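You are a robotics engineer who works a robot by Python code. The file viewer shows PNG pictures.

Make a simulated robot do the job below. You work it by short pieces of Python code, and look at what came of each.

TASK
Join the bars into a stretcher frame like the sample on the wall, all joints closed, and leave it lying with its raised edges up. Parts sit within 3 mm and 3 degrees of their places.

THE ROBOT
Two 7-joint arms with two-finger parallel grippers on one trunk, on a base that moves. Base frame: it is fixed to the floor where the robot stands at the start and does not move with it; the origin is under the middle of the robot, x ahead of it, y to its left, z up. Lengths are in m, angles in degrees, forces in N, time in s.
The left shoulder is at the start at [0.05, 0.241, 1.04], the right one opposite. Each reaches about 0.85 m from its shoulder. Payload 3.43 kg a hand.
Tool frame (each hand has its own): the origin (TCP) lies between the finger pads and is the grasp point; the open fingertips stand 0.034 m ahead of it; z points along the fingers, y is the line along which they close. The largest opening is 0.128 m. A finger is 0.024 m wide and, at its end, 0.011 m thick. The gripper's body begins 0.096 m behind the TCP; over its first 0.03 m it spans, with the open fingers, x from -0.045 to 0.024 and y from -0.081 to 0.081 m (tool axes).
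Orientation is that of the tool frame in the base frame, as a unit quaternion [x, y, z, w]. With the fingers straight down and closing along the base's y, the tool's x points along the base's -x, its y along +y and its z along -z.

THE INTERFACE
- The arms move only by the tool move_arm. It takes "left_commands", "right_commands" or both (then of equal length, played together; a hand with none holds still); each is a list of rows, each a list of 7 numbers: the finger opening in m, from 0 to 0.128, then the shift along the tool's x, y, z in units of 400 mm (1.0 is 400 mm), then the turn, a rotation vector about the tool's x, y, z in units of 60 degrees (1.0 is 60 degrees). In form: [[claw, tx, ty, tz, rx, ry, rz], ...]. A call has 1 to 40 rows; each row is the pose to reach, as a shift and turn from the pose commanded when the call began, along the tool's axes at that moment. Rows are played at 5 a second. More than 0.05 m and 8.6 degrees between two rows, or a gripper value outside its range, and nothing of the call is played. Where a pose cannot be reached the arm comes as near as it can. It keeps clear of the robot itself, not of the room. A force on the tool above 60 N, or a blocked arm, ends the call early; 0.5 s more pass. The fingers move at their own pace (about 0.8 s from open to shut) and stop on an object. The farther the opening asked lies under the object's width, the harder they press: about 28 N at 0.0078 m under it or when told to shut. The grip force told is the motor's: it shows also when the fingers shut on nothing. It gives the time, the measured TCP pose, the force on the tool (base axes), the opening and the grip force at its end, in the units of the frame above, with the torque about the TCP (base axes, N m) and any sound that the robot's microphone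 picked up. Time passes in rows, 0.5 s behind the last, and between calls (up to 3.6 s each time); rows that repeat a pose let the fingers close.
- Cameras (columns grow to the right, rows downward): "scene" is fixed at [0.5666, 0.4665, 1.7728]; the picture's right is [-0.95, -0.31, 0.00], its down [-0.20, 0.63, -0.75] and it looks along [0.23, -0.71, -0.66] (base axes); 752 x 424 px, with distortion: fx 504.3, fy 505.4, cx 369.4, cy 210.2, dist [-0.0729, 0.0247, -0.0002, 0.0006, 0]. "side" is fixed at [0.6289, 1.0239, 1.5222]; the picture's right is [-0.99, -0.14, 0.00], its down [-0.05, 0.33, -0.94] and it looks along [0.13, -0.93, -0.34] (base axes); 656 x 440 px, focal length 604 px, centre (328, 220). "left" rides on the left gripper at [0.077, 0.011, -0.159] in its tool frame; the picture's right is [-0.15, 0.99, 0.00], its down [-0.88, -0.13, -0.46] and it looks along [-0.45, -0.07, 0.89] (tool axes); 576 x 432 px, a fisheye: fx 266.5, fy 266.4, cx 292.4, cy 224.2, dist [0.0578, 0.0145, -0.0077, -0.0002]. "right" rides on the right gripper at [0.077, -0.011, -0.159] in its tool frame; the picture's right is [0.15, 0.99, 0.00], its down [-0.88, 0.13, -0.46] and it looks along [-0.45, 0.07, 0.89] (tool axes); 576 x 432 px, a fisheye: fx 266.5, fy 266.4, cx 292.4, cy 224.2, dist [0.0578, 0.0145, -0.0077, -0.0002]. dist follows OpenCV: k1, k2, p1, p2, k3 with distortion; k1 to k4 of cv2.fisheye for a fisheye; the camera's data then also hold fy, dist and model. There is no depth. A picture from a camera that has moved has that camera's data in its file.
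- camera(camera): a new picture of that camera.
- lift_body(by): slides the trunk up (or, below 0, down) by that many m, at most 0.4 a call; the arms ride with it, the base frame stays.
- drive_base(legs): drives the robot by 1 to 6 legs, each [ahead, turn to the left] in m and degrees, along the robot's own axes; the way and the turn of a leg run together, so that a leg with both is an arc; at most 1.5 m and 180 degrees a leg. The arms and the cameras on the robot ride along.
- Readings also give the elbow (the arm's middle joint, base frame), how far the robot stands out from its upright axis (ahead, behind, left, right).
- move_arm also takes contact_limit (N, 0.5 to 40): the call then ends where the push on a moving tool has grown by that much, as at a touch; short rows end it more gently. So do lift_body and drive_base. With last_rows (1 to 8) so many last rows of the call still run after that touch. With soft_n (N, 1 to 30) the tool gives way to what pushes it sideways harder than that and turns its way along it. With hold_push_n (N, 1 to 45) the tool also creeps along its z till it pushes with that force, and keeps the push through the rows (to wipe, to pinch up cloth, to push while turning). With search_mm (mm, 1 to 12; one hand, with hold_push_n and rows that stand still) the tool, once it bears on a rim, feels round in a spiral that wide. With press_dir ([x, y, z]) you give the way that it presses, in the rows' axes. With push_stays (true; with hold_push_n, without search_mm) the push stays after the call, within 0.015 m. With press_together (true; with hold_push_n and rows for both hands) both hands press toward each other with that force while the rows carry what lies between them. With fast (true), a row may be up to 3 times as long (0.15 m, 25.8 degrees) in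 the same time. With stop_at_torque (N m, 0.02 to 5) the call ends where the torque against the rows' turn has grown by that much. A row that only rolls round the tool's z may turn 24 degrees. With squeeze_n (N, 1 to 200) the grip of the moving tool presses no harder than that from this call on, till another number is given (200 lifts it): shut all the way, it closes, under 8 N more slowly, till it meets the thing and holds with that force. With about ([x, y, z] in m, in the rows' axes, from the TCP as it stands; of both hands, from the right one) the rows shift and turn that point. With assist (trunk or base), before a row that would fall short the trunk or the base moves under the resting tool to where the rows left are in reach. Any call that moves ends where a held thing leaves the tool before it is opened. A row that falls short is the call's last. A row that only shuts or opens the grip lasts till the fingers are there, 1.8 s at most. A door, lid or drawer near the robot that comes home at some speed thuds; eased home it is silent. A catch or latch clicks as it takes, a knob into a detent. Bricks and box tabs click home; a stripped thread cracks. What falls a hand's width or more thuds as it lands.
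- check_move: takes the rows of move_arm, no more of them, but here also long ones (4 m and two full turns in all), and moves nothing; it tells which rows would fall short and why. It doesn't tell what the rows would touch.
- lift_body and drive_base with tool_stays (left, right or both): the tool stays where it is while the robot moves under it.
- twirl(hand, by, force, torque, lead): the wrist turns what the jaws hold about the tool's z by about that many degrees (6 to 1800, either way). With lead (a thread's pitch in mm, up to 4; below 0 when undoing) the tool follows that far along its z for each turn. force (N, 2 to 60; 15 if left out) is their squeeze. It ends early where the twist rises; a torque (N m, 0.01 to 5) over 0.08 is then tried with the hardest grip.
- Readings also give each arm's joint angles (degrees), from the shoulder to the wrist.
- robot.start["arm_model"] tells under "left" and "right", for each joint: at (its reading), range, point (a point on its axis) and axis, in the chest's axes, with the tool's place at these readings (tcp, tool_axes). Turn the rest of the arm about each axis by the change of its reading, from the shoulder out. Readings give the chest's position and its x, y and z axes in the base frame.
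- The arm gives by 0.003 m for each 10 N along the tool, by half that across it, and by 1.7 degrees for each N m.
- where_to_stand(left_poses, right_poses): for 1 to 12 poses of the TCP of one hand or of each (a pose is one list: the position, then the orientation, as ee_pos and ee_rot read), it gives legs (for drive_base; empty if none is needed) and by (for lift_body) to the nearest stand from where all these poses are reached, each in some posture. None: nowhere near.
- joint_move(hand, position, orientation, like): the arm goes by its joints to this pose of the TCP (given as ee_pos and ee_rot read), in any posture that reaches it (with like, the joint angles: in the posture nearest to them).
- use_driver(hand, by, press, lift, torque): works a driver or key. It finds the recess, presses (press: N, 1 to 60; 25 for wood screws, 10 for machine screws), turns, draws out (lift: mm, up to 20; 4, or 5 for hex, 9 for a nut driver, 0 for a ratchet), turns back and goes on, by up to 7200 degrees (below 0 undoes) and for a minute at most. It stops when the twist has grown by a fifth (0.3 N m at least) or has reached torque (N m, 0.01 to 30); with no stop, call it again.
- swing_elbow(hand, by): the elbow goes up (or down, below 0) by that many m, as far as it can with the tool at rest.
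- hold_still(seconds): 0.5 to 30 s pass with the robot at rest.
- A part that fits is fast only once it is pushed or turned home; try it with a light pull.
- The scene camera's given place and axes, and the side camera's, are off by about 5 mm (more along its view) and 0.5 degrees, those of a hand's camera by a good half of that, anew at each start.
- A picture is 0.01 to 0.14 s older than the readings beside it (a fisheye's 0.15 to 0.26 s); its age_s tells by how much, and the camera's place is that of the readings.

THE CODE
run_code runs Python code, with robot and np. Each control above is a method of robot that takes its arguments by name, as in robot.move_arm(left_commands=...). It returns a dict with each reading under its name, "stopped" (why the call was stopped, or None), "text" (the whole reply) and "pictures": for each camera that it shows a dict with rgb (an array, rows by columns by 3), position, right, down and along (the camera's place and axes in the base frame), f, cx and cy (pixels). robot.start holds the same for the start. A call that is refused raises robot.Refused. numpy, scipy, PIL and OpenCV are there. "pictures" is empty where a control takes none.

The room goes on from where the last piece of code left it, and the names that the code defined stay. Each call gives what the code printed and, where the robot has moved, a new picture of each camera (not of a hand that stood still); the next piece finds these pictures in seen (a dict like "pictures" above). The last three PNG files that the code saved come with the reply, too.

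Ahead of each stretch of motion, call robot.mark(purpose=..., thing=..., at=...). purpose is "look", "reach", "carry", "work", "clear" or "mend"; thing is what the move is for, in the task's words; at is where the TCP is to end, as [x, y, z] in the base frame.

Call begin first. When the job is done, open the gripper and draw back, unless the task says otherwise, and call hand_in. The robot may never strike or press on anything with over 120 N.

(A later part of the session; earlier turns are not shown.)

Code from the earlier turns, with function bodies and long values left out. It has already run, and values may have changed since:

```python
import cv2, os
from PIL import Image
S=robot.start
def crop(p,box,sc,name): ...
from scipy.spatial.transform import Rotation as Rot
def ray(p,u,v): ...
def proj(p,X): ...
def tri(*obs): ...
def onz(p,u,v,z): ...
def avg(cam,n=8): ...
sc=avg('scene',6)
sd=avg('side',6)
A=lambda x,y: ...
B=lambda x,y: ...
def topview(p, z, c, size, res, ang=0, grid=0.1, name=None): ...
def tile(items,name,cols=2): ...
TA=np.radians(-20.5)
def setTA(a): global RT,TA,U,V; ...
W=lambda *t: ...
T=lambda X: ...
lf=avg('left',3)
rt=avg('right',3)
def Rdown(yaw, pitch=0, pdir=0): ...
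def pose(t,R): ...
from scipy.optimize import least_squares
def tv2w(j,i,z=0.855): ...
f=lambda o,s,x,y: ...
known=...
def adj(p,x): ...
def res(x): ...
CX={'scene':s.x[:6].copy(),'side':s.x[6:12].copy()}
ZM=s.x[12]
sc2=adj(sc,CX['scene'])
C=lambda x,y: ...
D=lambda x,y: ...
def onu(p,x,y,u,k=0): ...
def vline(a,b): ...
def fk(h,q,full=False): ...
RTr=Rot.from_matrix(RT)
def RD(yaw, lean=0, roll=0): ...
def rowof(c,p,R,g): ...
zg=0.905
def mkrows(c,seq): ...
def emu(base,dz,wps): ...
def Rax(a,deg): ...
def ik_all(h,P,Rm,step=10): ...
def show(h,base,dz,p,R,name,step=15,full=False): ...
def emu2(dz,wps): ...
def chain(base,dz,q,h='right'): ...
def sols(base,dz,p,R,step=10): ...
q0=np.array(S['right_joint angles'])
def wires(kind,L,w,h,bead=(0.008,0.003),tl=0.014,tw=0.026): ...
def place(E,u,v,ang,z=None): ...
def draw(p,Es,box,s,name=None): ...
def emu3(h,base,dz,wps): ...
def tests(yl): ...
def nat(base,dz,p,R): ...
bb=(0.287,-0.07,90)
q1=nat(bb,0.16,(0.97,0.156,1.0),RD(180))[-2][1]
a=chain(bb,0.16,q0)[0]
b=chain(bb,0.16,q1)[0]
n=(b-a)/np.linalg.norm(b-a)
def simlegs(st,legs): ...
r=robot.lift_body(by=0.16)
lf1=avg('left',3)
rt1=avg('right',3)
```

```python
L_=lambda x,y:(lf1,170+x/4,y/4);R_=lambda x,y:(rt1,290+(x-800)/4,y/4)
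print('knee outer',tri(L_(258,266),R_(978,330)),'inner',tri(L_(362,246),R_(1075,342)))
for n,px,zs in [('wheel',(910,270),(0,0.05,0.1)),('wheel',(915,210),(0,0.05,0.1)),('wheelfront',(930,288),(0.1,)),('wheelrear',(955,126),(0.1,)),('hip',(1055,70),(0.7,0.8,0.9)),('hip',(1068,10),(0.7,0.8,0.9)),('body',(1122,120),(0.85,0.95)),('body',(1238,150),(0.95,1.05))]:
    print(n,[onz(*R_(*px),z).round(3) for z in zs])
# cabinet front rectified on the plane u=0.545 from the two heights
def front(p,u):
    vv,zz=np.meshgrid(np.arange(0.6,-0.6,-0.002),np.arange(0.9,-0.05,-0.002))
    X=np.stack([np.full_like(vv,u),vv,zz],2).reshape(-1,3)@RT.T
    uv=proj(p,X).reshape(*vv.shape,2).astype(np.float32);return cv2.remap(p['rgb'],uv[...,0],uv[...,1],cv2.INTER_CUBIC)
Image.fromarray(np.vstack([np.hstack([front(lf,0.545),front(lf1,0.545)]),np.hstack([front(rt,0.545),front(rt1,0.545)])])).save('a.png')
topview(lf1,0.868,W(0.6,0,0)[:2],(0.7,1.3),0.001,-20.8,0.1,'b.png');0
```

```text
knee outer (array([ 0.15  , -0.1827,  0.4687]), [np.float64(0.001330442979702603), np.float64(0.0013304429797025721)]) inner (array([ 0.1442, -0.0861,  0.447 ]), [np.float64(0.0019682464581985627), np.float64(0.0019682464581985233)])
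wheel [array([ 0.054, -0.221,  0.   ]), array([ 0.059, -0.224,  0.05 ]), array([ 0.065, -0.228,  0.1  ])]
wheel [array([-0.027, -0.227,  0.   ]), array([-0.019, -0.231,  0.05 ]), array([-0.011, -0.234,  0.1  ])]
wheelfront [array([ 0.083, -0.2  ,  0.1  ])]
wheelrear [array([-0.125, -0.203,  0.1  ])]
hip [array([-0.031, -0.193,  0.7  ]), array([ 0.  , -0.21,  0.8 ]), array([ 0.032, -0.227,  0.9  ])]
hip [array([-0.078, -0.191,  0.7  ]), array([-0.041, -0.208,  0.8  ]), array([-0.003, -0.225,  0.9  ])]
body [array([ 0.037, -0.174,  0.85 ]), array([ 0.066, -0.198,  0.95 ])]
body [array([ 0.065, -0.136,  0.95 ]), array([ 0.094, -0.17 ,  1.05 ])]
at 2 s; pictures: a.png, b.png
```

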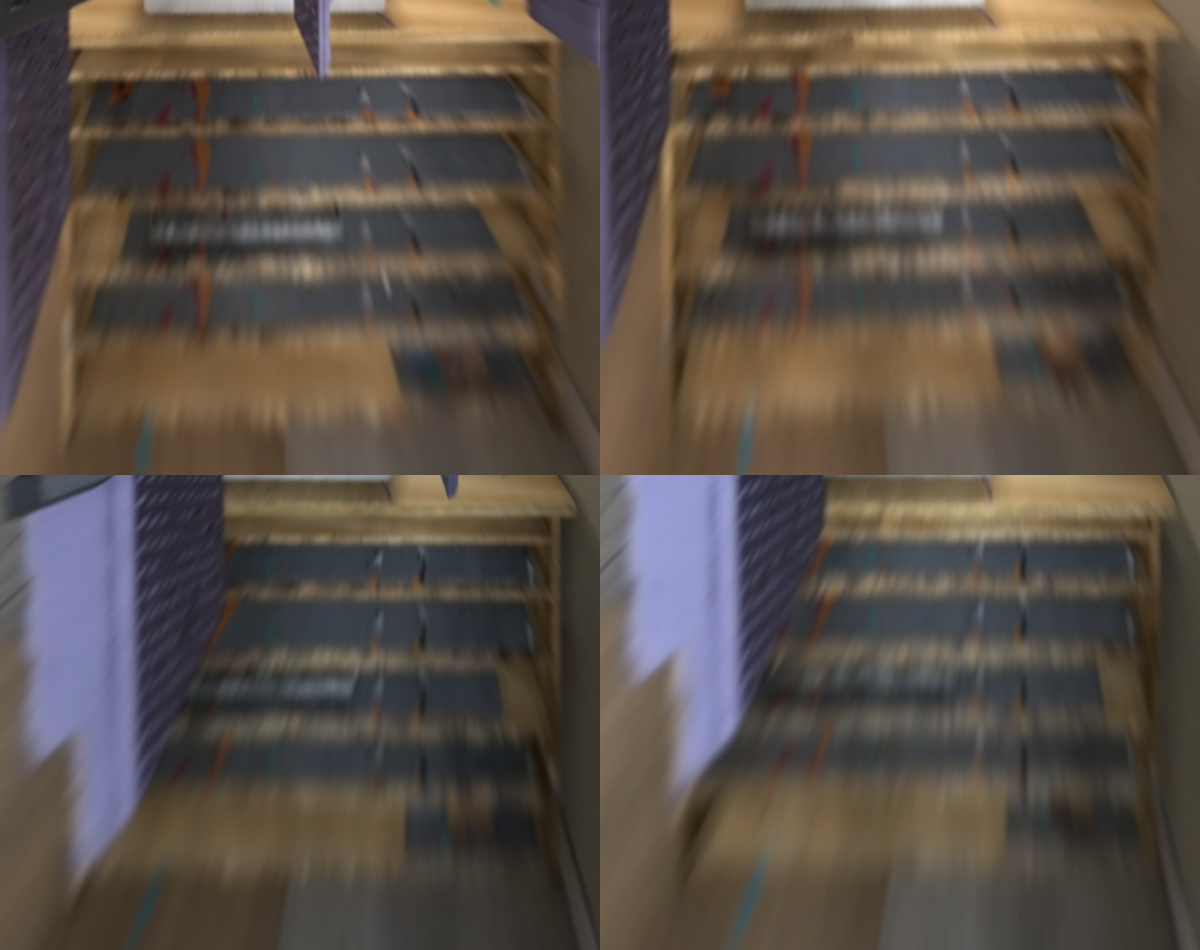

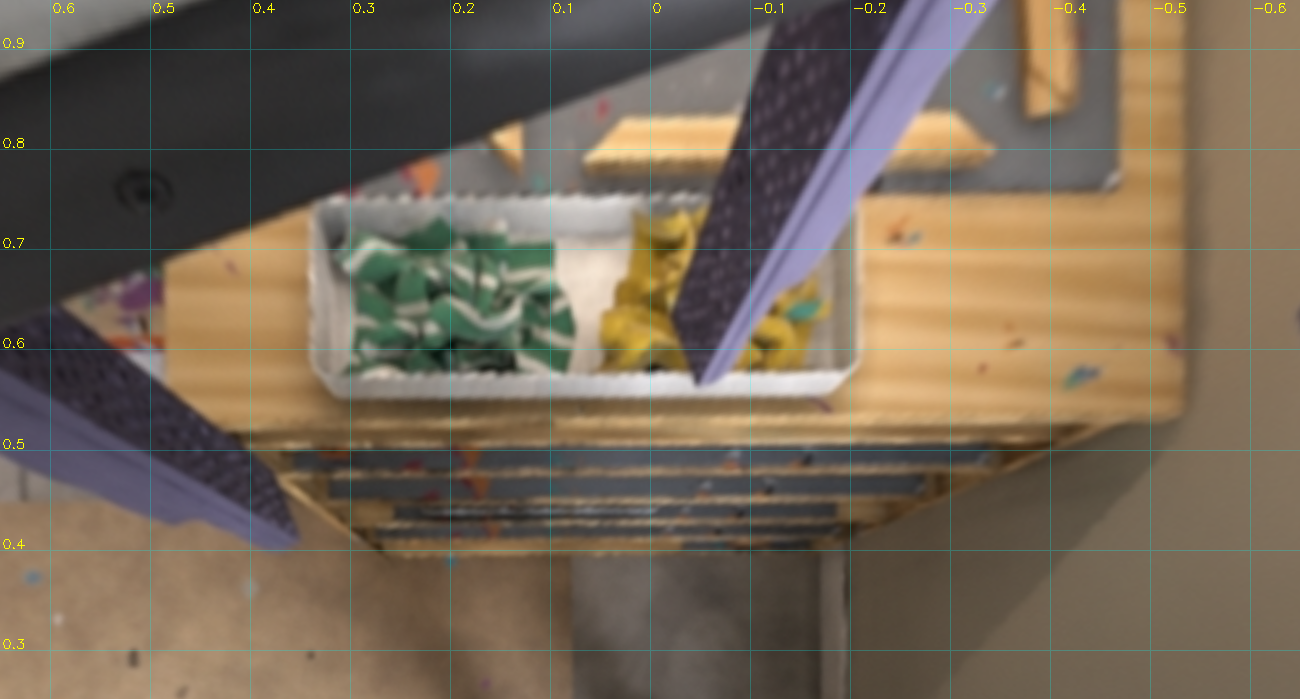

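```python
def simlegs(st,legs):
    u,v,h=st;mx=0
    for d,t in legs:
        for i in range(100):
            hm=np.radians(h+t/200);u+=d/100*np.cos(hm);v+=d/100*np.sin(hm);h+=t/100
            for x,y in [(0.155,-0.19),(0.155,0.19),(0.09,-0.235),(-0.125,-0.235),(-0.28,-0.2)]:
                mx=max(mx,u+x*np.cos(np.radians(h))-y*np.sin(np.radians(h)))
    return np.array([u,v,h]),mx
def basepose(r):
    x,y,h=r['robot x, y, heading'];t=T([x,y,0]);return (t[0],t[1],h-np.degrees(TA))
legs=[[0.225,-12],[0.10,81]]
print(simlegs(basepose(r),legs))
r=robot.drive_base(legs=legs);print(r['text']);print(basepose(r))
```

```text
(array([ 0.2765,  0.1291, 90.    ]), np.float64(0.5244662746995319))
time_s: 11.1
left_ee_pos: [0.5512, 0.257, 1.3549]
left_ee_rot: [-0.379, 0.926, 0.0, 0.0]
left_wrist_force: [0.9, -0.2, 0.4]
left_ft_torque: [0.0, 0.02, 0.01]
left_width: 0.1278
left_grasp_force: 0.0
left_joint angles: [144.3, 1.0, -97.6, 54.1, 140.1, -115.2, 61.1]
left_elbow: [0.2961, 0.322, 1.4516]
right_ee_pos: [0.7264, -0.0179, 1.3537]
right_ee_rot: [-0.378, 0.926, 0.0, -0.001]
right_wrist_force: [0.2, -1.3, 0.2]
right_ft_torque: [-0.01, 0.01, -0.02]
right_width: 0.128
right_grasp_force: 0.0
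right_joint angles: [0.2, 140.7, 36.1, 86.3, -34.2, 115.2, -152.7]
right_elbow: [0.636, -0.2655, 1.446]
trunk travel left (down, up): [-0.37, 0.031]
robot x, y, heading: [0.2886, -0.0061, 44.4]
stands out: [0.419, 0.28, 0.294, 0.502]
chest position: [0.2868, -0.0045, 1.199]
chest axes: [[0.7132, 0.7009, 0.0], [-0.7009, 0.7132, 0.0], [0.0, 0.0, 1.0]]
stops so far: 1
stopped in leg 2: the robot was blocked (the scanner: something stands in the base's way); the commanded pose is now the measured one
(np.float64(0.27195684267857945), np.float64(0.09678143272497267), np.float64(65.2))
at 11 s; pictures: scene, right, left, side
```

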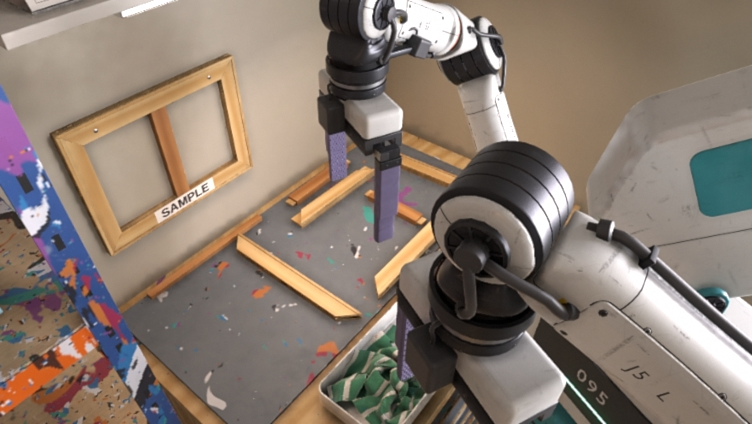

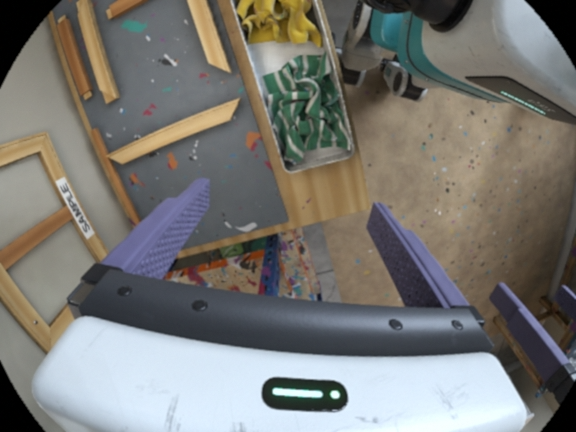

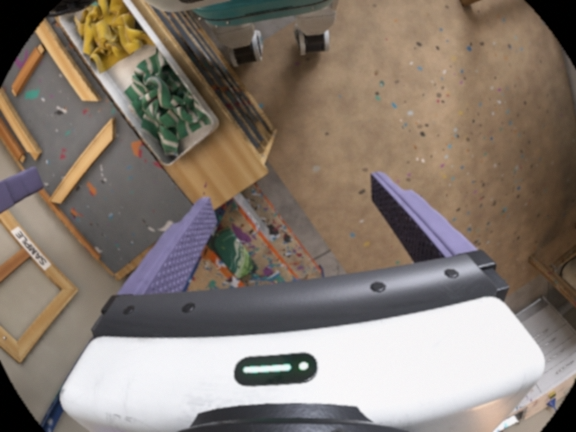

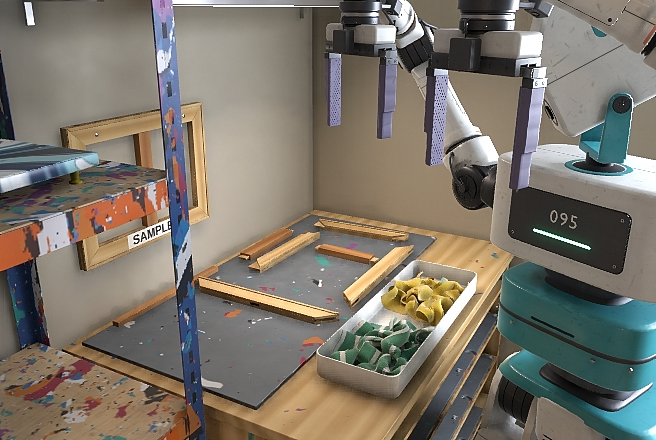

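```python
def shot(h,r,n=4):
    p=avg(h,n);p['tcp']=np.array(r[h+'_ee_pos']);p['R']=Rot.from_quat(r[h+'_ee_rot']);p['cam']=h;return p
lf2=shot('left',r);rt2=shot('right',r)
print(robot.camera(camera='right').keys())
for p in (lf2,rt2):
    print(p['R'].inv().apply(p['position']-p['tcp']),p['R'].inv().apply([p['right'],p['down'],p['along']]))
c=W(0.98,0,0)[:2]
topview(rt2,ZM,c,(0.6,1.1),0.0008,-20.8,0.1,'a.png');topview(lf2,ZM,c,(0.6,1.1),0.0008,-20.8,0.1,'b.png');topview(sc2,ZM,c,(0.6,1.1),0.0008,-20.8,0.1,'c.png');0
```

```text
dict_keys(['stopped', 'text', 'taken', 'pictures'])
[ 0.076   0.012  -0.1589] [[-0.1474  0.9891  0.0002]
 [-0.8808 -0.131  -0.4551]
 [-0.4501 -0.0671  0.8905]]
[ 0.0766 -0.0106 -0.1594] [[ 0.147   0.9891  0.0007]
 [-0.8791  0.1309 -0.4583]
 [-0.4535  0.0668  0.8888]]
at 11 s; pictures: a.png, b.png, c.png
```

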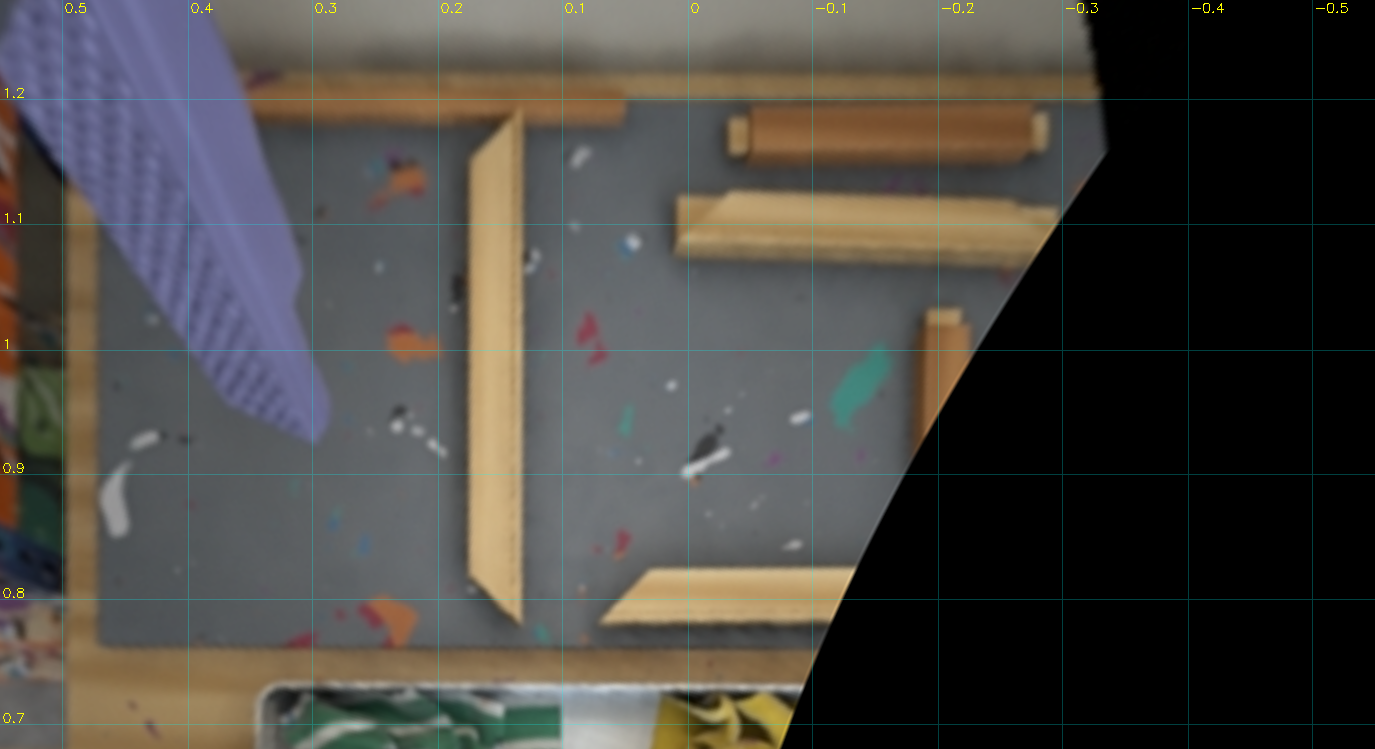

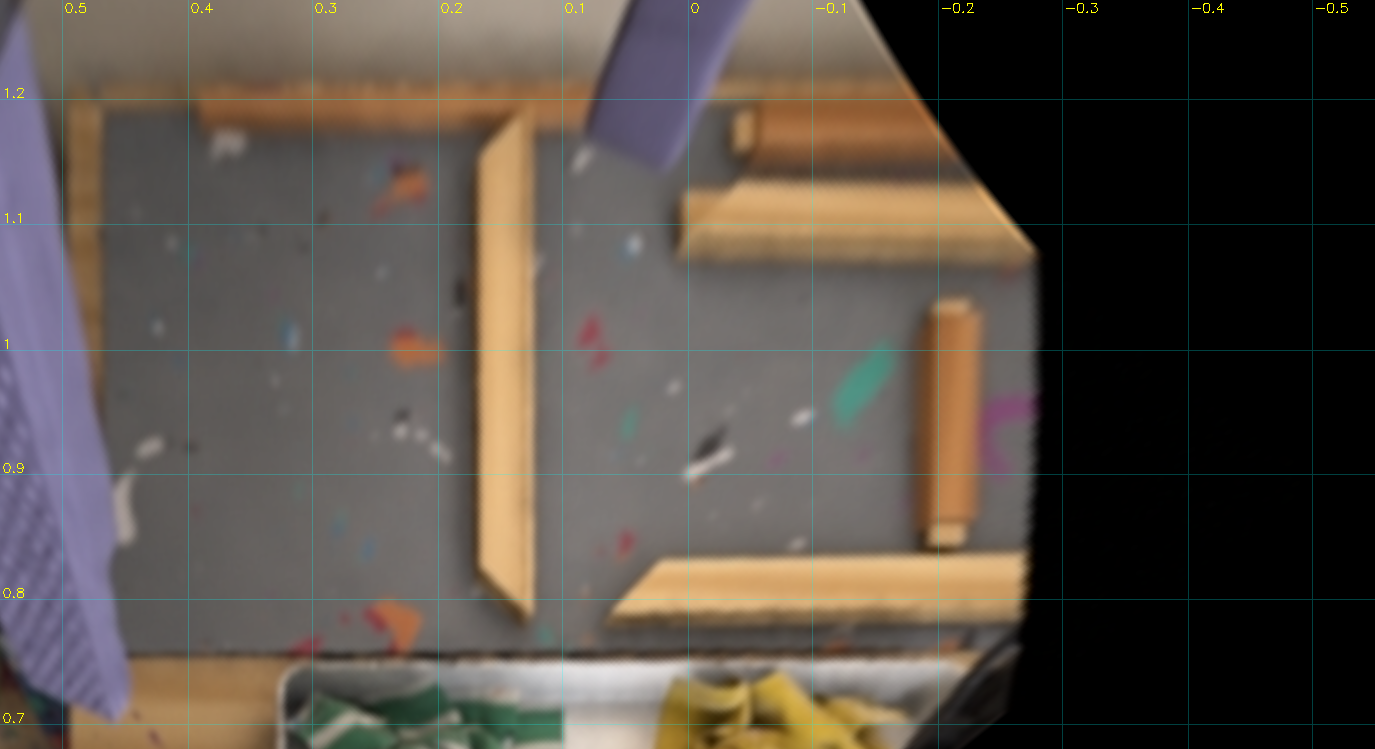

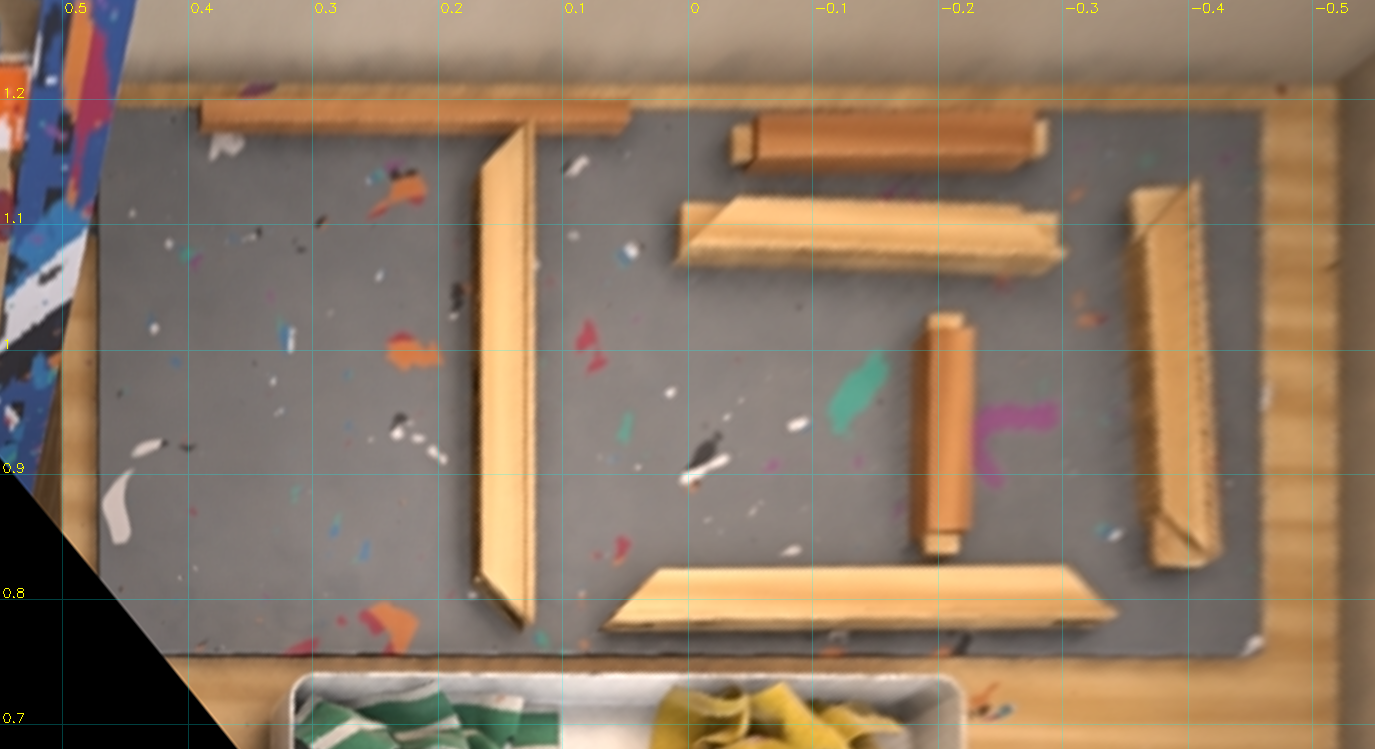

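```python
bp=basepose(r);tgt=(0.976,0.156,0.975);Rt_=RD(180)
o=nat(bp,0.16,tgt,Rt_);q1=o[-2][1];print([s_ for s_,_ in o],q1)
q0=np.array(r['right_joint angles'])
for t in np.linspace(0,1,6): print(*[x.round(2) for x in chain(bp,0.16,q0+(q1-q0)*t)])
def rep(r,h='right'):
    R=RTr.inv()*Rot.from_quat(r[h+'_ee_rot']);M=R.as_matrix()
    print('t',r['time_s'],'tcp',T(r[h+'_ee_pos']),'yaw %.2f'%((np.degrees(np.arctan2(-M[1,0],-M[0,0])))%360),'z',M[:,2].round(3),'F',T(r[h+'_wrist_force']).round(1),'M',T(r[h+'_ft_torque']).round(2),'w',r[h+'_width'],'g',r[h+'_grasp_force'])
    print('   q',r[h+'_joint angles'],'elbow',T(r[h+'_elbow']).round(3),'chest',T(r['chest position']).round(4),'stopped',r['stopped'])
    std=set(S.keys())
    ex={k:v for k,v in r.items() if k not in std}
    if ex:print('   ',ex)
def mark(p,th,at): robot.mark(purpose=p,thing=th,at=[float(x) for x in W(at)])
mark('reach','first long bar',(0.976,0.156,0.907))
r=robot.joint_move(hand='right',position=[float(x) for x in W(tgt)],orientation=[float(x) for x in (RTr*Rt_).as_quat()],like=[float(x) for x in q1]);rep(r)
cmd=(np.array(tgt),Rt_)
rt3=shot('right',r);crop(rt3,(0,0,576,330),2.6,'a.png')
```

```text
[95, 100, 105, 110, 115, 120, 125] [   4.771    71.7075   19.2622   84.5319 -111.9311  111.043    53.2313]
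[0.69 0.24 1.35] [0.69 0.24 1.59] [ 0.69 -0.02  1.45] [-0. -0. -1.]
[0.79 0.22 1.32] [0.78 0.2  1.55] [ 0.74 -0.05  1.39] [ 0.02  0.09 -1.  ]
[0.87 0.2  1.26] [0.86 0.17 1.49] [ 0.77 -0.07  1.33] [ 0.03  0.12 -0.99]
[0.93 0.18 1.17] [0.92 0.15 1.41] [ 0.79 -0.07  1.26] [ 0.03  0.11 -0.99]
[0.97 0.16 1.08] [0.96 0.15 1.31] [ 0.8  -0.07  1.18] [ 0.02  0.07 -1.  ]
[0.98 0.16 0.97] [0.98 0.16 1.21] [ 0.79 -0.06  1.11] [-0.  0. -1.]
t 15.7 tcp [0.9768 0.1552 0.9757] yaw 179.82 z [-0.     0.002 -1.   ] F [-0.5 -0.5 -0.4] M [-0.01 -0.01 -0.01] w 0.128 g 0.0
   q [-3.3, 77.8, 19.9, 83.8, -104.2, 104.7, 55.0] elbow [ 0.793 -0.066  1.138] chest [0.2697 0.0977 1.1993] stopped None
    {'stops so far': 1}
at 16 s; pictures: scene, right, side, a.png
```

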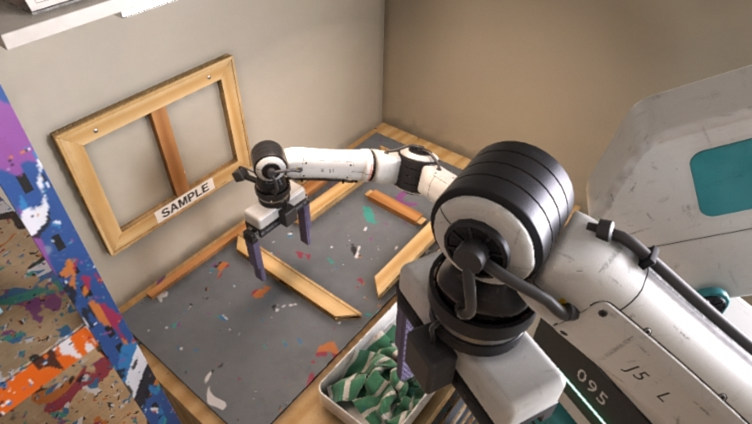

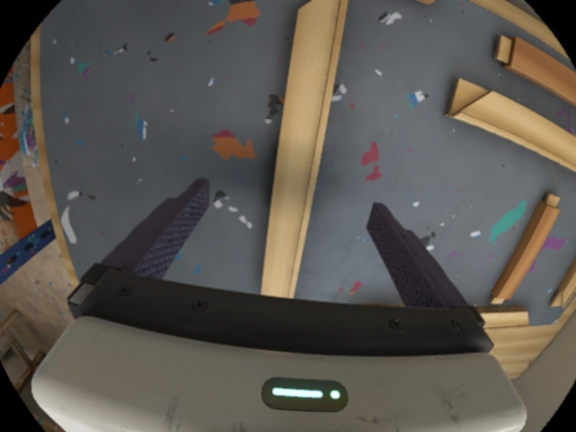

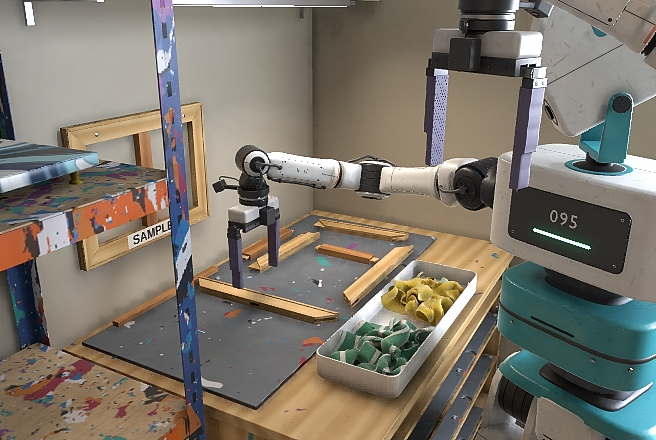

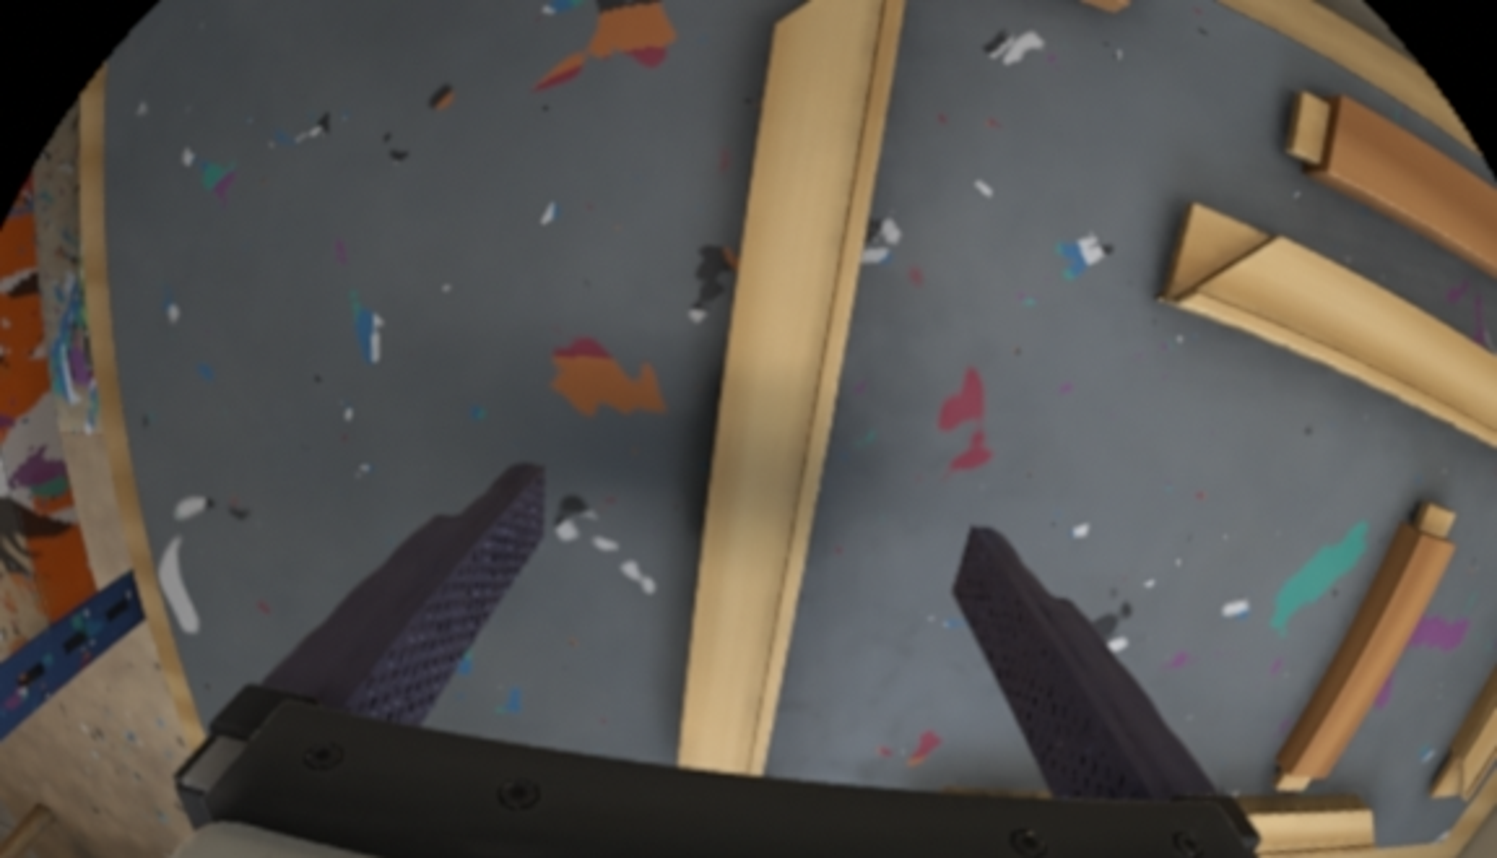

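```python
sc['cam']='scene';sd['cam']='side'
for p,h in ((lf,'left'),(rt,'right'),(lf1,'left'),(rt1,'right')): p['cam']=h
CX.update({'left':np.zeros(6),'right':np.zeros(6)})
def axes(p):
    M=np.stack([p['right'],p['down'],p['along']],1);u_,s_,vt=np.linalg.svd(M);return u_@vt
def cal(p,cx=None,own=None):
    x=(cx or CX)[p['cam']]
    if p['cam'] in('scene','side'): return adj(p,x)
    M=axes(p);own=p.get('own',np.zeros(6)) if own is None else own
    return adj(p,np.r_[M@x[:3],M@x[3:]]+own)
def patch(p,uv,z,h,res):
    ii,jj=np.mgrid[-h:h+1,-h:h+1]
    X=np.stack([uv[0]-ii*res,uv[1]-jj*res,np.full(ii.shape,z)],2).reshape(-1,3)@RT.T
    m=proj(p,X).reshape(2*h+1,2*h+1,2).astype(np.float32);H_,W_=p['rgb'].shape[:2]
    if m.min()<0 or m[...,0].max()>W_-1 or m[...,1].max()>H_-1: return None
    a=cv2.remap(p['rgb'].astype(np.float32),m[...,0],m[...,1],cv2.INTER_CUBIC)
    return a
def match(pr,uvr,p,uv,sr=8,h=14,res=0.001,bl=1.0,th=0.85):
    t=patch(pr,uvr,ZM,h,res);s_=patch(p,uv,ZM,h+sr,res)
    if t is None or s_ is None: return None
    if bl: t=cv2.GaussianBlur(t,(0,0),bl);s_=cv2.GaussianBlur(s_,(0,0),bl)
    m=cv2.matchTemplate(s_,t,cv2.TM_CCOEFF_NORMED);_,mx,_,(x,y)=cv2.minMaxLoc(m)
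    if mx<th or min(x,y)==0 or max(x,y)==2*sr: return None
    g=np.array([m[y,x+1]-m[y,x-1],m[y+1,x]-m[y-1,x]])/2;hxy=(m[y+1,x+1]+m[y-1,x-1]-m[y+1,x-1]-m[y-1,x+1])/4
    Hh=np.array([[m[y,x-1]-2*m[y,x]+m[y,x+1],hxy],[hxy,m[y-1,x]-2*m[y,x]+m[y+1,x]]]);d=-np.linalg.solve(Hh,g)
    if np.abs(d).max()>1.2: return None
    return proj(p,W(uv[0]-(y-sr+d[1])*res,uv[1]-(x-sr+d[0])*res,ZM))[0]
pxs=[(226,147),(132,213),(169,243),(189,255),(255,235),(321,221),(406,187),(379,275),(153,327),(288,338),(273,381),(278,412),(412,350),(398,428),(436,455),(418,438),(148,447),(120,500),(335,525),(365,550),(395,620),(577,164),(573,236),(629,250),(588,338),(597,363),(670,392),(625,428),(727,416),(705,462),(797,423),(860,392),(620,548),(791,550),(753,510),(771,465),(1110,533),(1088,320),(1050,415),(990,478),(1077,193),(1148,158),(543,638),(858,461),(457,297),(295,493),(194,511),(348,375),(187,447)]
SP=[np.array([0.98+(375-y)*.0008,(687.5-x)*.0008]) for x,y in pxs]
REF=[];OBS=[];PICS=[sc,sd,lf2,rt2,rt3,lf1,rt1]
for k,uv in enumerate(SP):
    m=match(sc2,uv,cal(rt3),uv,sr=9,bl=1.5,th=0.8)
    if m is not None: REF.append((4,m));OBS.append((4,k,m))
    else: m=proj(sc2,W(*uv,ZM))[0];REF.append((0,m));OBS.append((0,k,m))
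def addobs(i,sr=9,bl=1.5,th=0.82):
    global OBS
    OBS=[o for o in OBS if o[0]!=i or REF[o[1]][0]==i];p=cal(PICS[i]);n=0
    for k,uv in enumerate(SP):
        j,px=REF[k]
        if j==i: continue
        pr=cal(PICS[j]);m=match(pr,T(onz(pr,*px,ZM))[:2],p,uv,sr=sr,bl=bl,th=th)
        if m is not None: OBS.append((i,k,m));n+=1
    return n
print([addobs(i) for i in range(len(PICS))])
# nominal mount of the right camera (tool axes)
MR=np.mean([p['R'].inv().as_matrix()@axes(p) for p in (rt2,rt3)]+[Rot.from_quat(S['right_ee_rot']).inv().as_matrix()@axes(rt)]+[np.diag([1,-1,1])@q.inv().as_matrix()@axes(p)@np.diag([-1,1,1]) for q,p in ((lf2['R'],lf2),(Rot.from_quat(S['left_ee_rot']),lf))],0)
u_,s_,vt=np.linalg.svd(MR);MR=u_@vt;MP=np.array([0.0772,-0.0112,-0.1588]);print(MR.T)
ZPRIOR=[]
def BA():
    global ZM,SP
    names=['scene','side','left','right'];hand=[i for i,p in enumerate(PICS) if p['cam'] in('left','right')];n=len(SP)
    by={i:([k for j,k,m in OBS if j==i],np.array([m for j,k,m in OBS if j==i])) for i in range(len(PICS))}
    def un(x): return {c:x[6*i:6*i+6] for i,c in enumerate(names)},x[24],x[25:25+2*n].reshape(-1,2),dict(zip(hand,x[25+2*n:].reshape(-1,6)))
    SP0=np.array(SP)
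    def f(x,vb=False):
        cx,z,sp,own=un(x);P=np.c_[sp,np.full(n,z)]@RT.T;r_=[]
        for i,p in enumerate(PICS):
            ks,m=by[i]
            if len(ks):
                e=proj(cal(p,cx,own.get(i)),P[ks])-m;r_.append(e.ravel()/0.2)
                if vb: print(i,p['cam'],len(ks),'%.2f'%np.sqrt((e**2).mean()),end='; ')
        for c_,X,uv in known:r_.append((proj(cal(sc if c_=='sc' else sd,cx),X)[0]-uv)/1.0)
        for c_ in names: r_.append(cx[c_]/(np.r_[[.005]*3,[.008]*3]*(1 if c_ in('scene','side') else .5)))
        for i in hand: r_.append(own[i]/np.r_[[.0005]*3,[.0012]*3])
        r_.append((sp-SP0).ravel()/0.05)
        for z0,s0 in ZPRIOR: r_.append([(z-z0)/s0])
        return np.concatenate(r_)
    x0=np.concatenate([CX[c_] for c_ in names]+[[ZM],SP0.ravel()]+[PICS[i].get('own',np.zeros(6)) for i in hand])
    s=least_squares(f,x0,loss='soft_l1',x_scale=0.001,max_nfev=30);f(s.x,True)
    cx,ZM,sp,own=un(s.x);CX.update(cx);SP=list(sp)
    for i in hand: PICS[i]['own']=own[i]
    sg=np.sqrt(np.diag(np.linalg.inv(s.jac.T@s.jac)))
    print('\nZM',ZM,sg[24],'right',CX['right'],sg[18:24])
BA();print([addobs(i,sr=4) for i in range(len(PICS))]);BA();print(CX)
def tv(p,z,c,size,res,name=None,grid=0.05): return topview(cal(p),z,W(*c,0)[:2],size,res,np.degrees(TA),grid,name)
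tv(rt3,ZM+0.018,(1.02,0.05),(0.42,0.7),0.0005,'a.png');tv(rt2,ZM+0.018,(0.98,0.05),(0.5,0.7),0.0005,'b.png');0
```

```text
[31, 36, 31, 32, 0, 2, 2]
[[ 0.1465  0.9892 -0.0005]
 [-0.8802  0.1301 -0.4565]
 [-0.4515  0.0673  0.8897]]
0 scene 49 0.07; 1 side 36 0.26; 2 left 31 0.16; 3 right 32 0.09; 4 right 31 0.07; 5 left 2 0.17; 6 right 2 0.10; 
ZM 0.8683129335082472 0.001234795510703286 right [ 0.0018 -0.0019  0.0018  0.0031  0.0027 -0.0016] [0.0008 0.0011 0.0011 0.0014 0.0014 0.0017]
[31, 35, 31, 32, 0, 2, 2]
0 scene 49 0.07; 1 side 35 0.19; 2 left 31 0.16; 3 right 32 0.09; 4 right 31 0.06; 5 left 2 0.17; 6 right 2 0.11; 
ZM 0.8682578480596643 0.0012345173902994682 right [ 0.0018 -0.0019  0.0019  0.0031  0.0027 -0.0016] [0.0008 0.0011 0.0011 0.0014 0.0014 0.0017]
{'scene': array([-0.0073,  0.0014, -0.0039,  0.0029,  0.0054, -0.0054]), 'side': array([ 0.0012, -0.0009,  0.0004, -0.0039,  0.0053, -0.0005]), 'left': array([ 0.0013,  0.0006, -0.0021, -0.0014,  0.0027,  0.0046]), 'right': array([ 0.0018, -0.0019,  0.0019,  0.0031,  0.0027, -0.0016])}
at 16 s; pictures: a.png, b.png
```

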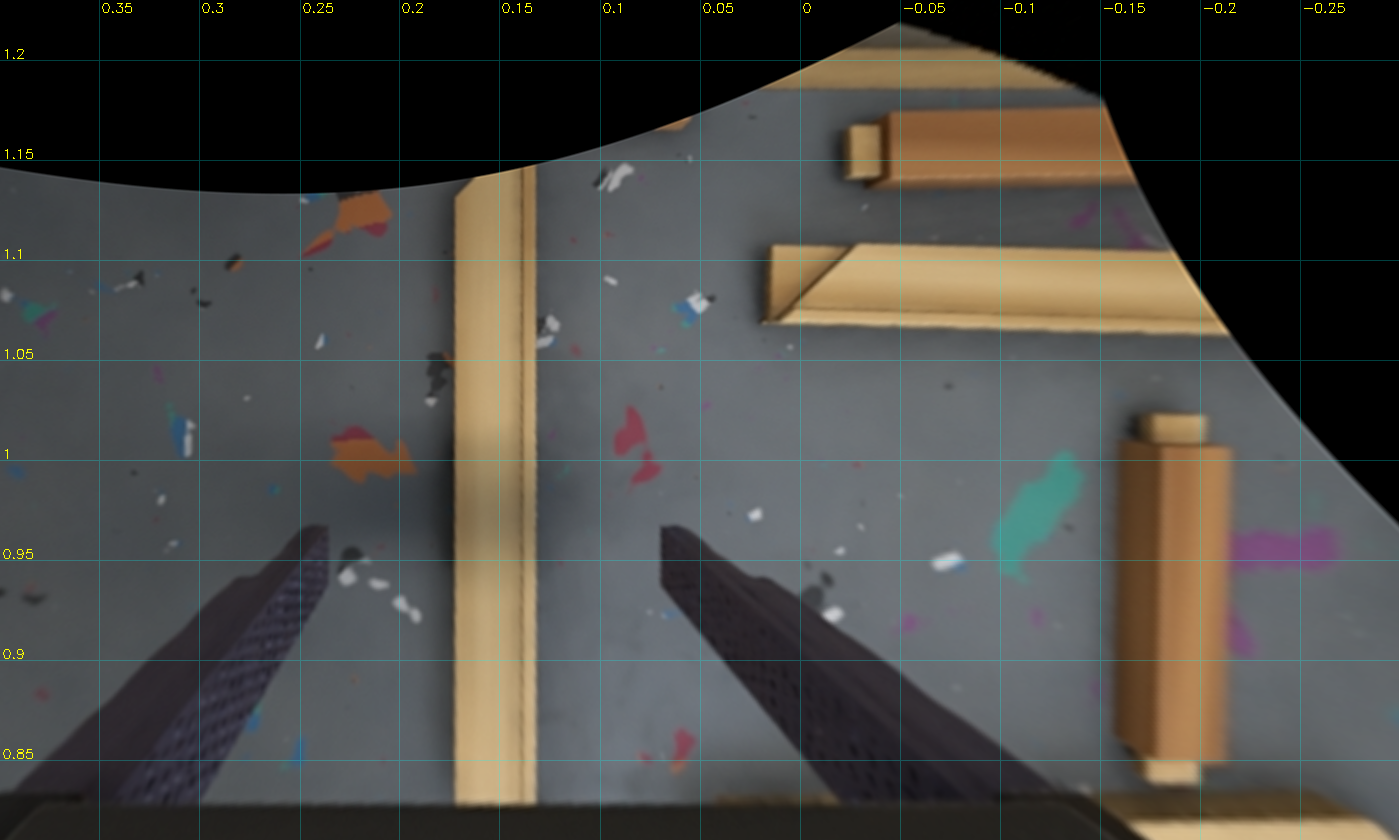

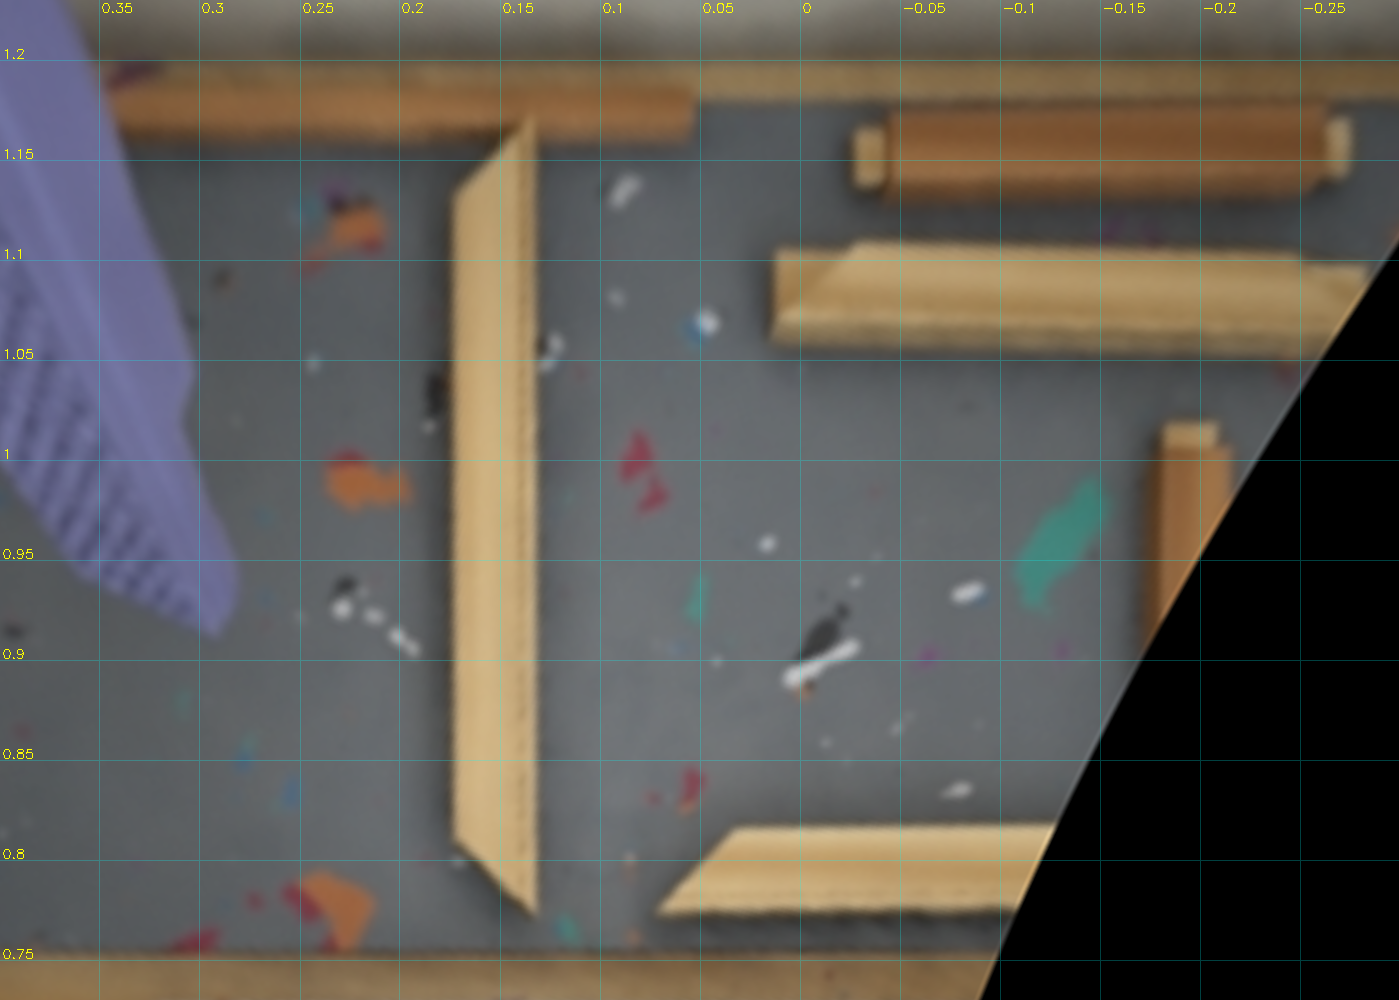

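```python
cur=np.array([0.976,0.156,0.975,180,0,0,0.128])   # commanded u,v,z,yaw,lean,roll,grip
def st2(s): return (s[:3].copy(),RD(*s[3:6]),s[6])
def plan(wps,start=None,sm=0.5):
    s=np.array(cur if start is None else start,float);ts=[0];ss=[s.copy()]
    for w in wps:
        n=s.copy()
        for i,k in enumerate(['u','v','z','yaw','lean','roll','g']):
            if k in w:n[i]=w[k]
        ang=np.degrees((RD(*s[3:6]).inv()*RD(*n[3:6])).magnitude());ang=max(ang,abs(n[3]-s[3]))
        d=max(np.linalg.norm(n[:3]-s[:3])/w.get('sp',0.18),ang/w.get('w',38),w.get('t',0.01))
        ts.append(ts[-1]+d);ss.append(n);s=n
    ss=np.array(ss);tot=ts[-1]+sm;N=max(1,int(np.ceil(tot/0.2-1e-6)));k=np.linspace(0,sm,21);wt=np.hanning(23)[1:-1];wt/=wt.sum()
    return [np.array([np.interp(tot*(j+1)/N-k,ts,ss[:,i])@wt for i in range(7)]) for j in range(N)]
def meas(r,near=None):
    R=RTr.inv()*Rot.from_quat(r['right_ee_rot']);e=(R*Rot.from_quat([0,1,0,0]).inv()).as_euler('ZXY',degrees=True)
    y0=cur[3] if near is None else near
    return np.r_[T(r['right_ee_pos']),y0+(e[0]-y0+180)%360-180,e[2],-e[1],r['right_width']]
def rows_of(path):
    rows=mkrows(st2(cur)[:2],[st2(s) for s in path])
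    for q in rows:q[0]=min(0.128,max(0.0,q[0]))
    return rows
def chk(wps):
    p=plan(wps);p=p[::-1][::int(np.ceil(len(p)/40))][::-1]
    return robot.check_move(right_commands=rows_of(p))['text']
def go(wps,sm=0.5,check=True,**kw):
    global cur,r
    path=plan(wps,sm=sm);assert len(path)<=40,len(path);rows=rows_of(path)
    if check:
        t=robot.check_move(right_commands=rows)['text']
        if 'every row' not in t: raise RuntimeError(t)
    r=robot.move_arm(right_commands=rows,**kw)
    if r['stopped'] is None and not any(k in kw for k in('soft_n','hold_push_n')): cur=path[-1]
    else: g=path[-1][6];cur=meas(r);cur[6]=g
    rep(r);print('   cmd',cur,'\n   mea',meas(r));return r
R_=RD(200,7,-11);print(meas({'right_ee_rot':(RTr*R_).as_quat(),'right_ee_pos':[0,0,0],'right_width':0},200))
for px in [(92,772),(568,426)]: print('batten foot',T(onz(cal(sc),130+(px[0]+.5)/4.3-.5,120+(px[1]+.5)/4.3-.5,ZM)))
print('batten corner',T(onz(cal(rt3),1116/2.6,12/2.6,ZM)))
print(chk([dict(u=0.971,v=0.153,z=0.905),dict(z=0.94),dict(u=1.04,v=0.226,yaw=270),dict(u=1.08,z=0.93),dict(z=0.905),dict(u=1.10,roll=-20,z=0.915),dict(u=1.155)]))
mark('reach','first long bar',(0.971,0.153,0.905))
go([dict(u=0.9705,v=0.153,z=0.94,g=0.07,sp=0.1),dict(z=0.905,g=0.06,sp=0.07)])
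go([dict(g=0.0,t=0.2)],sm=0)
rt4=shot('right',r)
```

```text
[  0.   0.   0. 200.   7. -11.   0.]
batten foot [1.1757 0.3908 0.8683]
batten foot [1.1771 0.0501 0.8683]
batten corner [1.1737 0.0507 0.8683]
every row is in reach
t 17.6 tcp [0.9699 0.1536 0.9034] yaw 179.71 z [ 0.001 -0.006 -1.   ] F [-0.1 -1.1  0.4] M [ 0.02  0.02 -0.01] w 0.06 g 0.1
   q [-8.0, 71.4, 18.8, 84.8, -109.7, 98.3, 54.5] elbow [ 0.782 -0.076  1.104] chest [0.2697 0.0975 1.1993] stopped None
    {"right joints allow a turn about the tool's z of": [120.0, -220.0], 'stops so far': 1}
   cmd [  0.9705   0.153    0.905  180.       0.       0.       0.06  ] 
   mea [  0.9699   0.1536   0.9034 179.7083   0.0629  -0.338    0.06  ]
t 18.3 tcp [0.9702 0.1535 0.9038] yaw 179.71 z [-0.002 -0.002 -1.   ] F [0.1 1.  0.5] M [-0.04  0.01  0.08] w 0.0397 g 27.7
   q [-8.3, 71.2, 19.3, 84.8, -109.7, 98.3, 54.3] elbow [ 0.78  -0.077  1.105] chest [0.2697 0.0975 1.1993] stopped None
    {'left_mean force': [0.11, 0.02, -0.05], 'right_mean force': [-0.06, 0.08, 0.22], "right joints allow a turn about the tool's z of": [120.0, -220.0], 'stops so far': 1}
   cmd [  0.9705   0.153    0.905  180.       0.       0.       0.    ] 
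   mea [  0.9702   0.1535   0.9038 179.7086  -0.0917  -0.1336   0.0397]
at 18 s; pictures: scene, right, side
```

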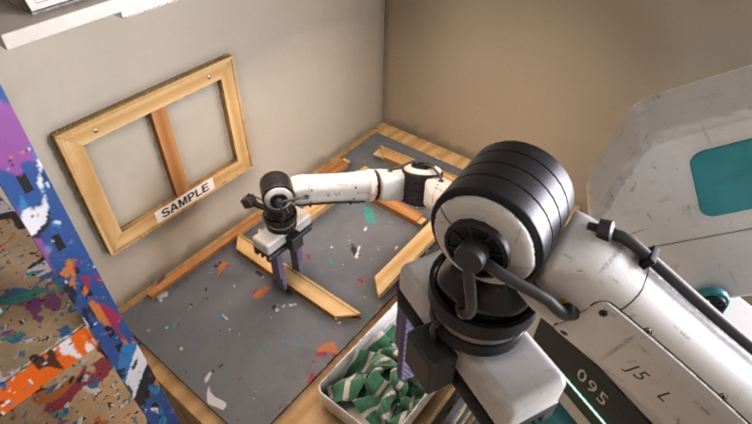

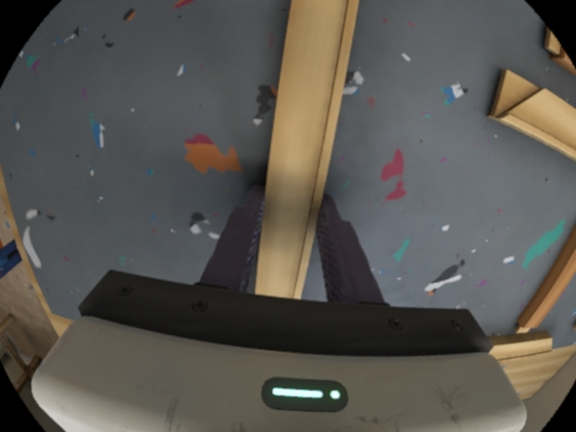

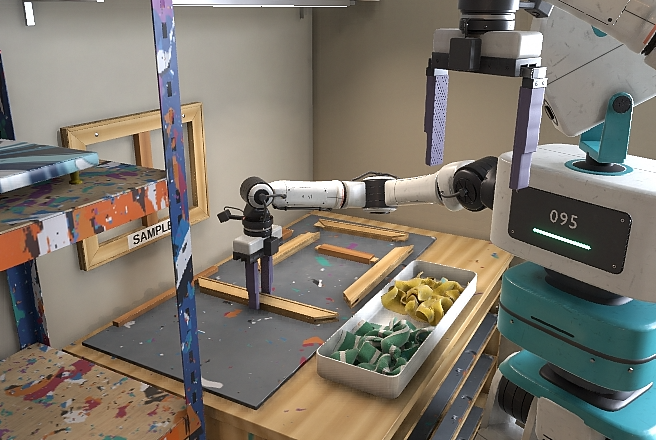

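```python
mark('carry','first long bar',(1.08,0.228,0.905))
go([dict(z=0.94,sp=0.1),dict(u=1.04,v=0.228,yaw=270),dict(u=1.08,z=0.922,sp=0.12),dict(z=0.9055,sp=0.04)])
rt5=shot('right',r)
for p in (rt4,rt5):
    PICS.append(p);print(addobs(len(PICS)-1,sr=5,bl=1.0))
BA()
tv(rt5,ZM+0.018,(1.08,0.22),(0.3,0.5),0.0004,'a.png');0
```

```text
t 22.8 tcp [1.0791 0.2284 0.9047] yaw 269.86 z [ 0.003  0.001 -1.   ] F [-0.2  0.6 -1. ] M [ 0.   -0.01  0.02] w 0.0397 g 27.8
   q [64.6, 55.8, -32.4, 28.2, -128.3, 93.1, -60.5] elbow [0.81  0.094 1.136] chest [0.2698 0.0976 1.1993] stopped None
    {"right joints allow a turn about the tool's z of": [240.0, -110.0], 'stops so far': 1}
   cmd [  1.08     0.228    0.9055 270.       0.       0.       0.    ] 
   mea [  1.0791   0.2284   0.9047 269.8642   0.0294  -0.1593   0.0397]
25
11
0 scene 49 0.08; 1 side 35 0.20; 2 left 31 0.17; 3 right 32 0.10; 4 right 31 0.05; 5 left 2 0.17; 6 right 2 0.08; 7 right 25 0.12; 8 right 11 0.10; 
ZM 0.867153901038737 0.001149409684605554 right [ 0.0012 -0.0029  0.0011  0.0022  0.0031 -0.0028] [0.0006 0.0008 0.001  0.0011 0.0011 0.0015]
at 23 s; pictures: scene, right, side, a.png
```

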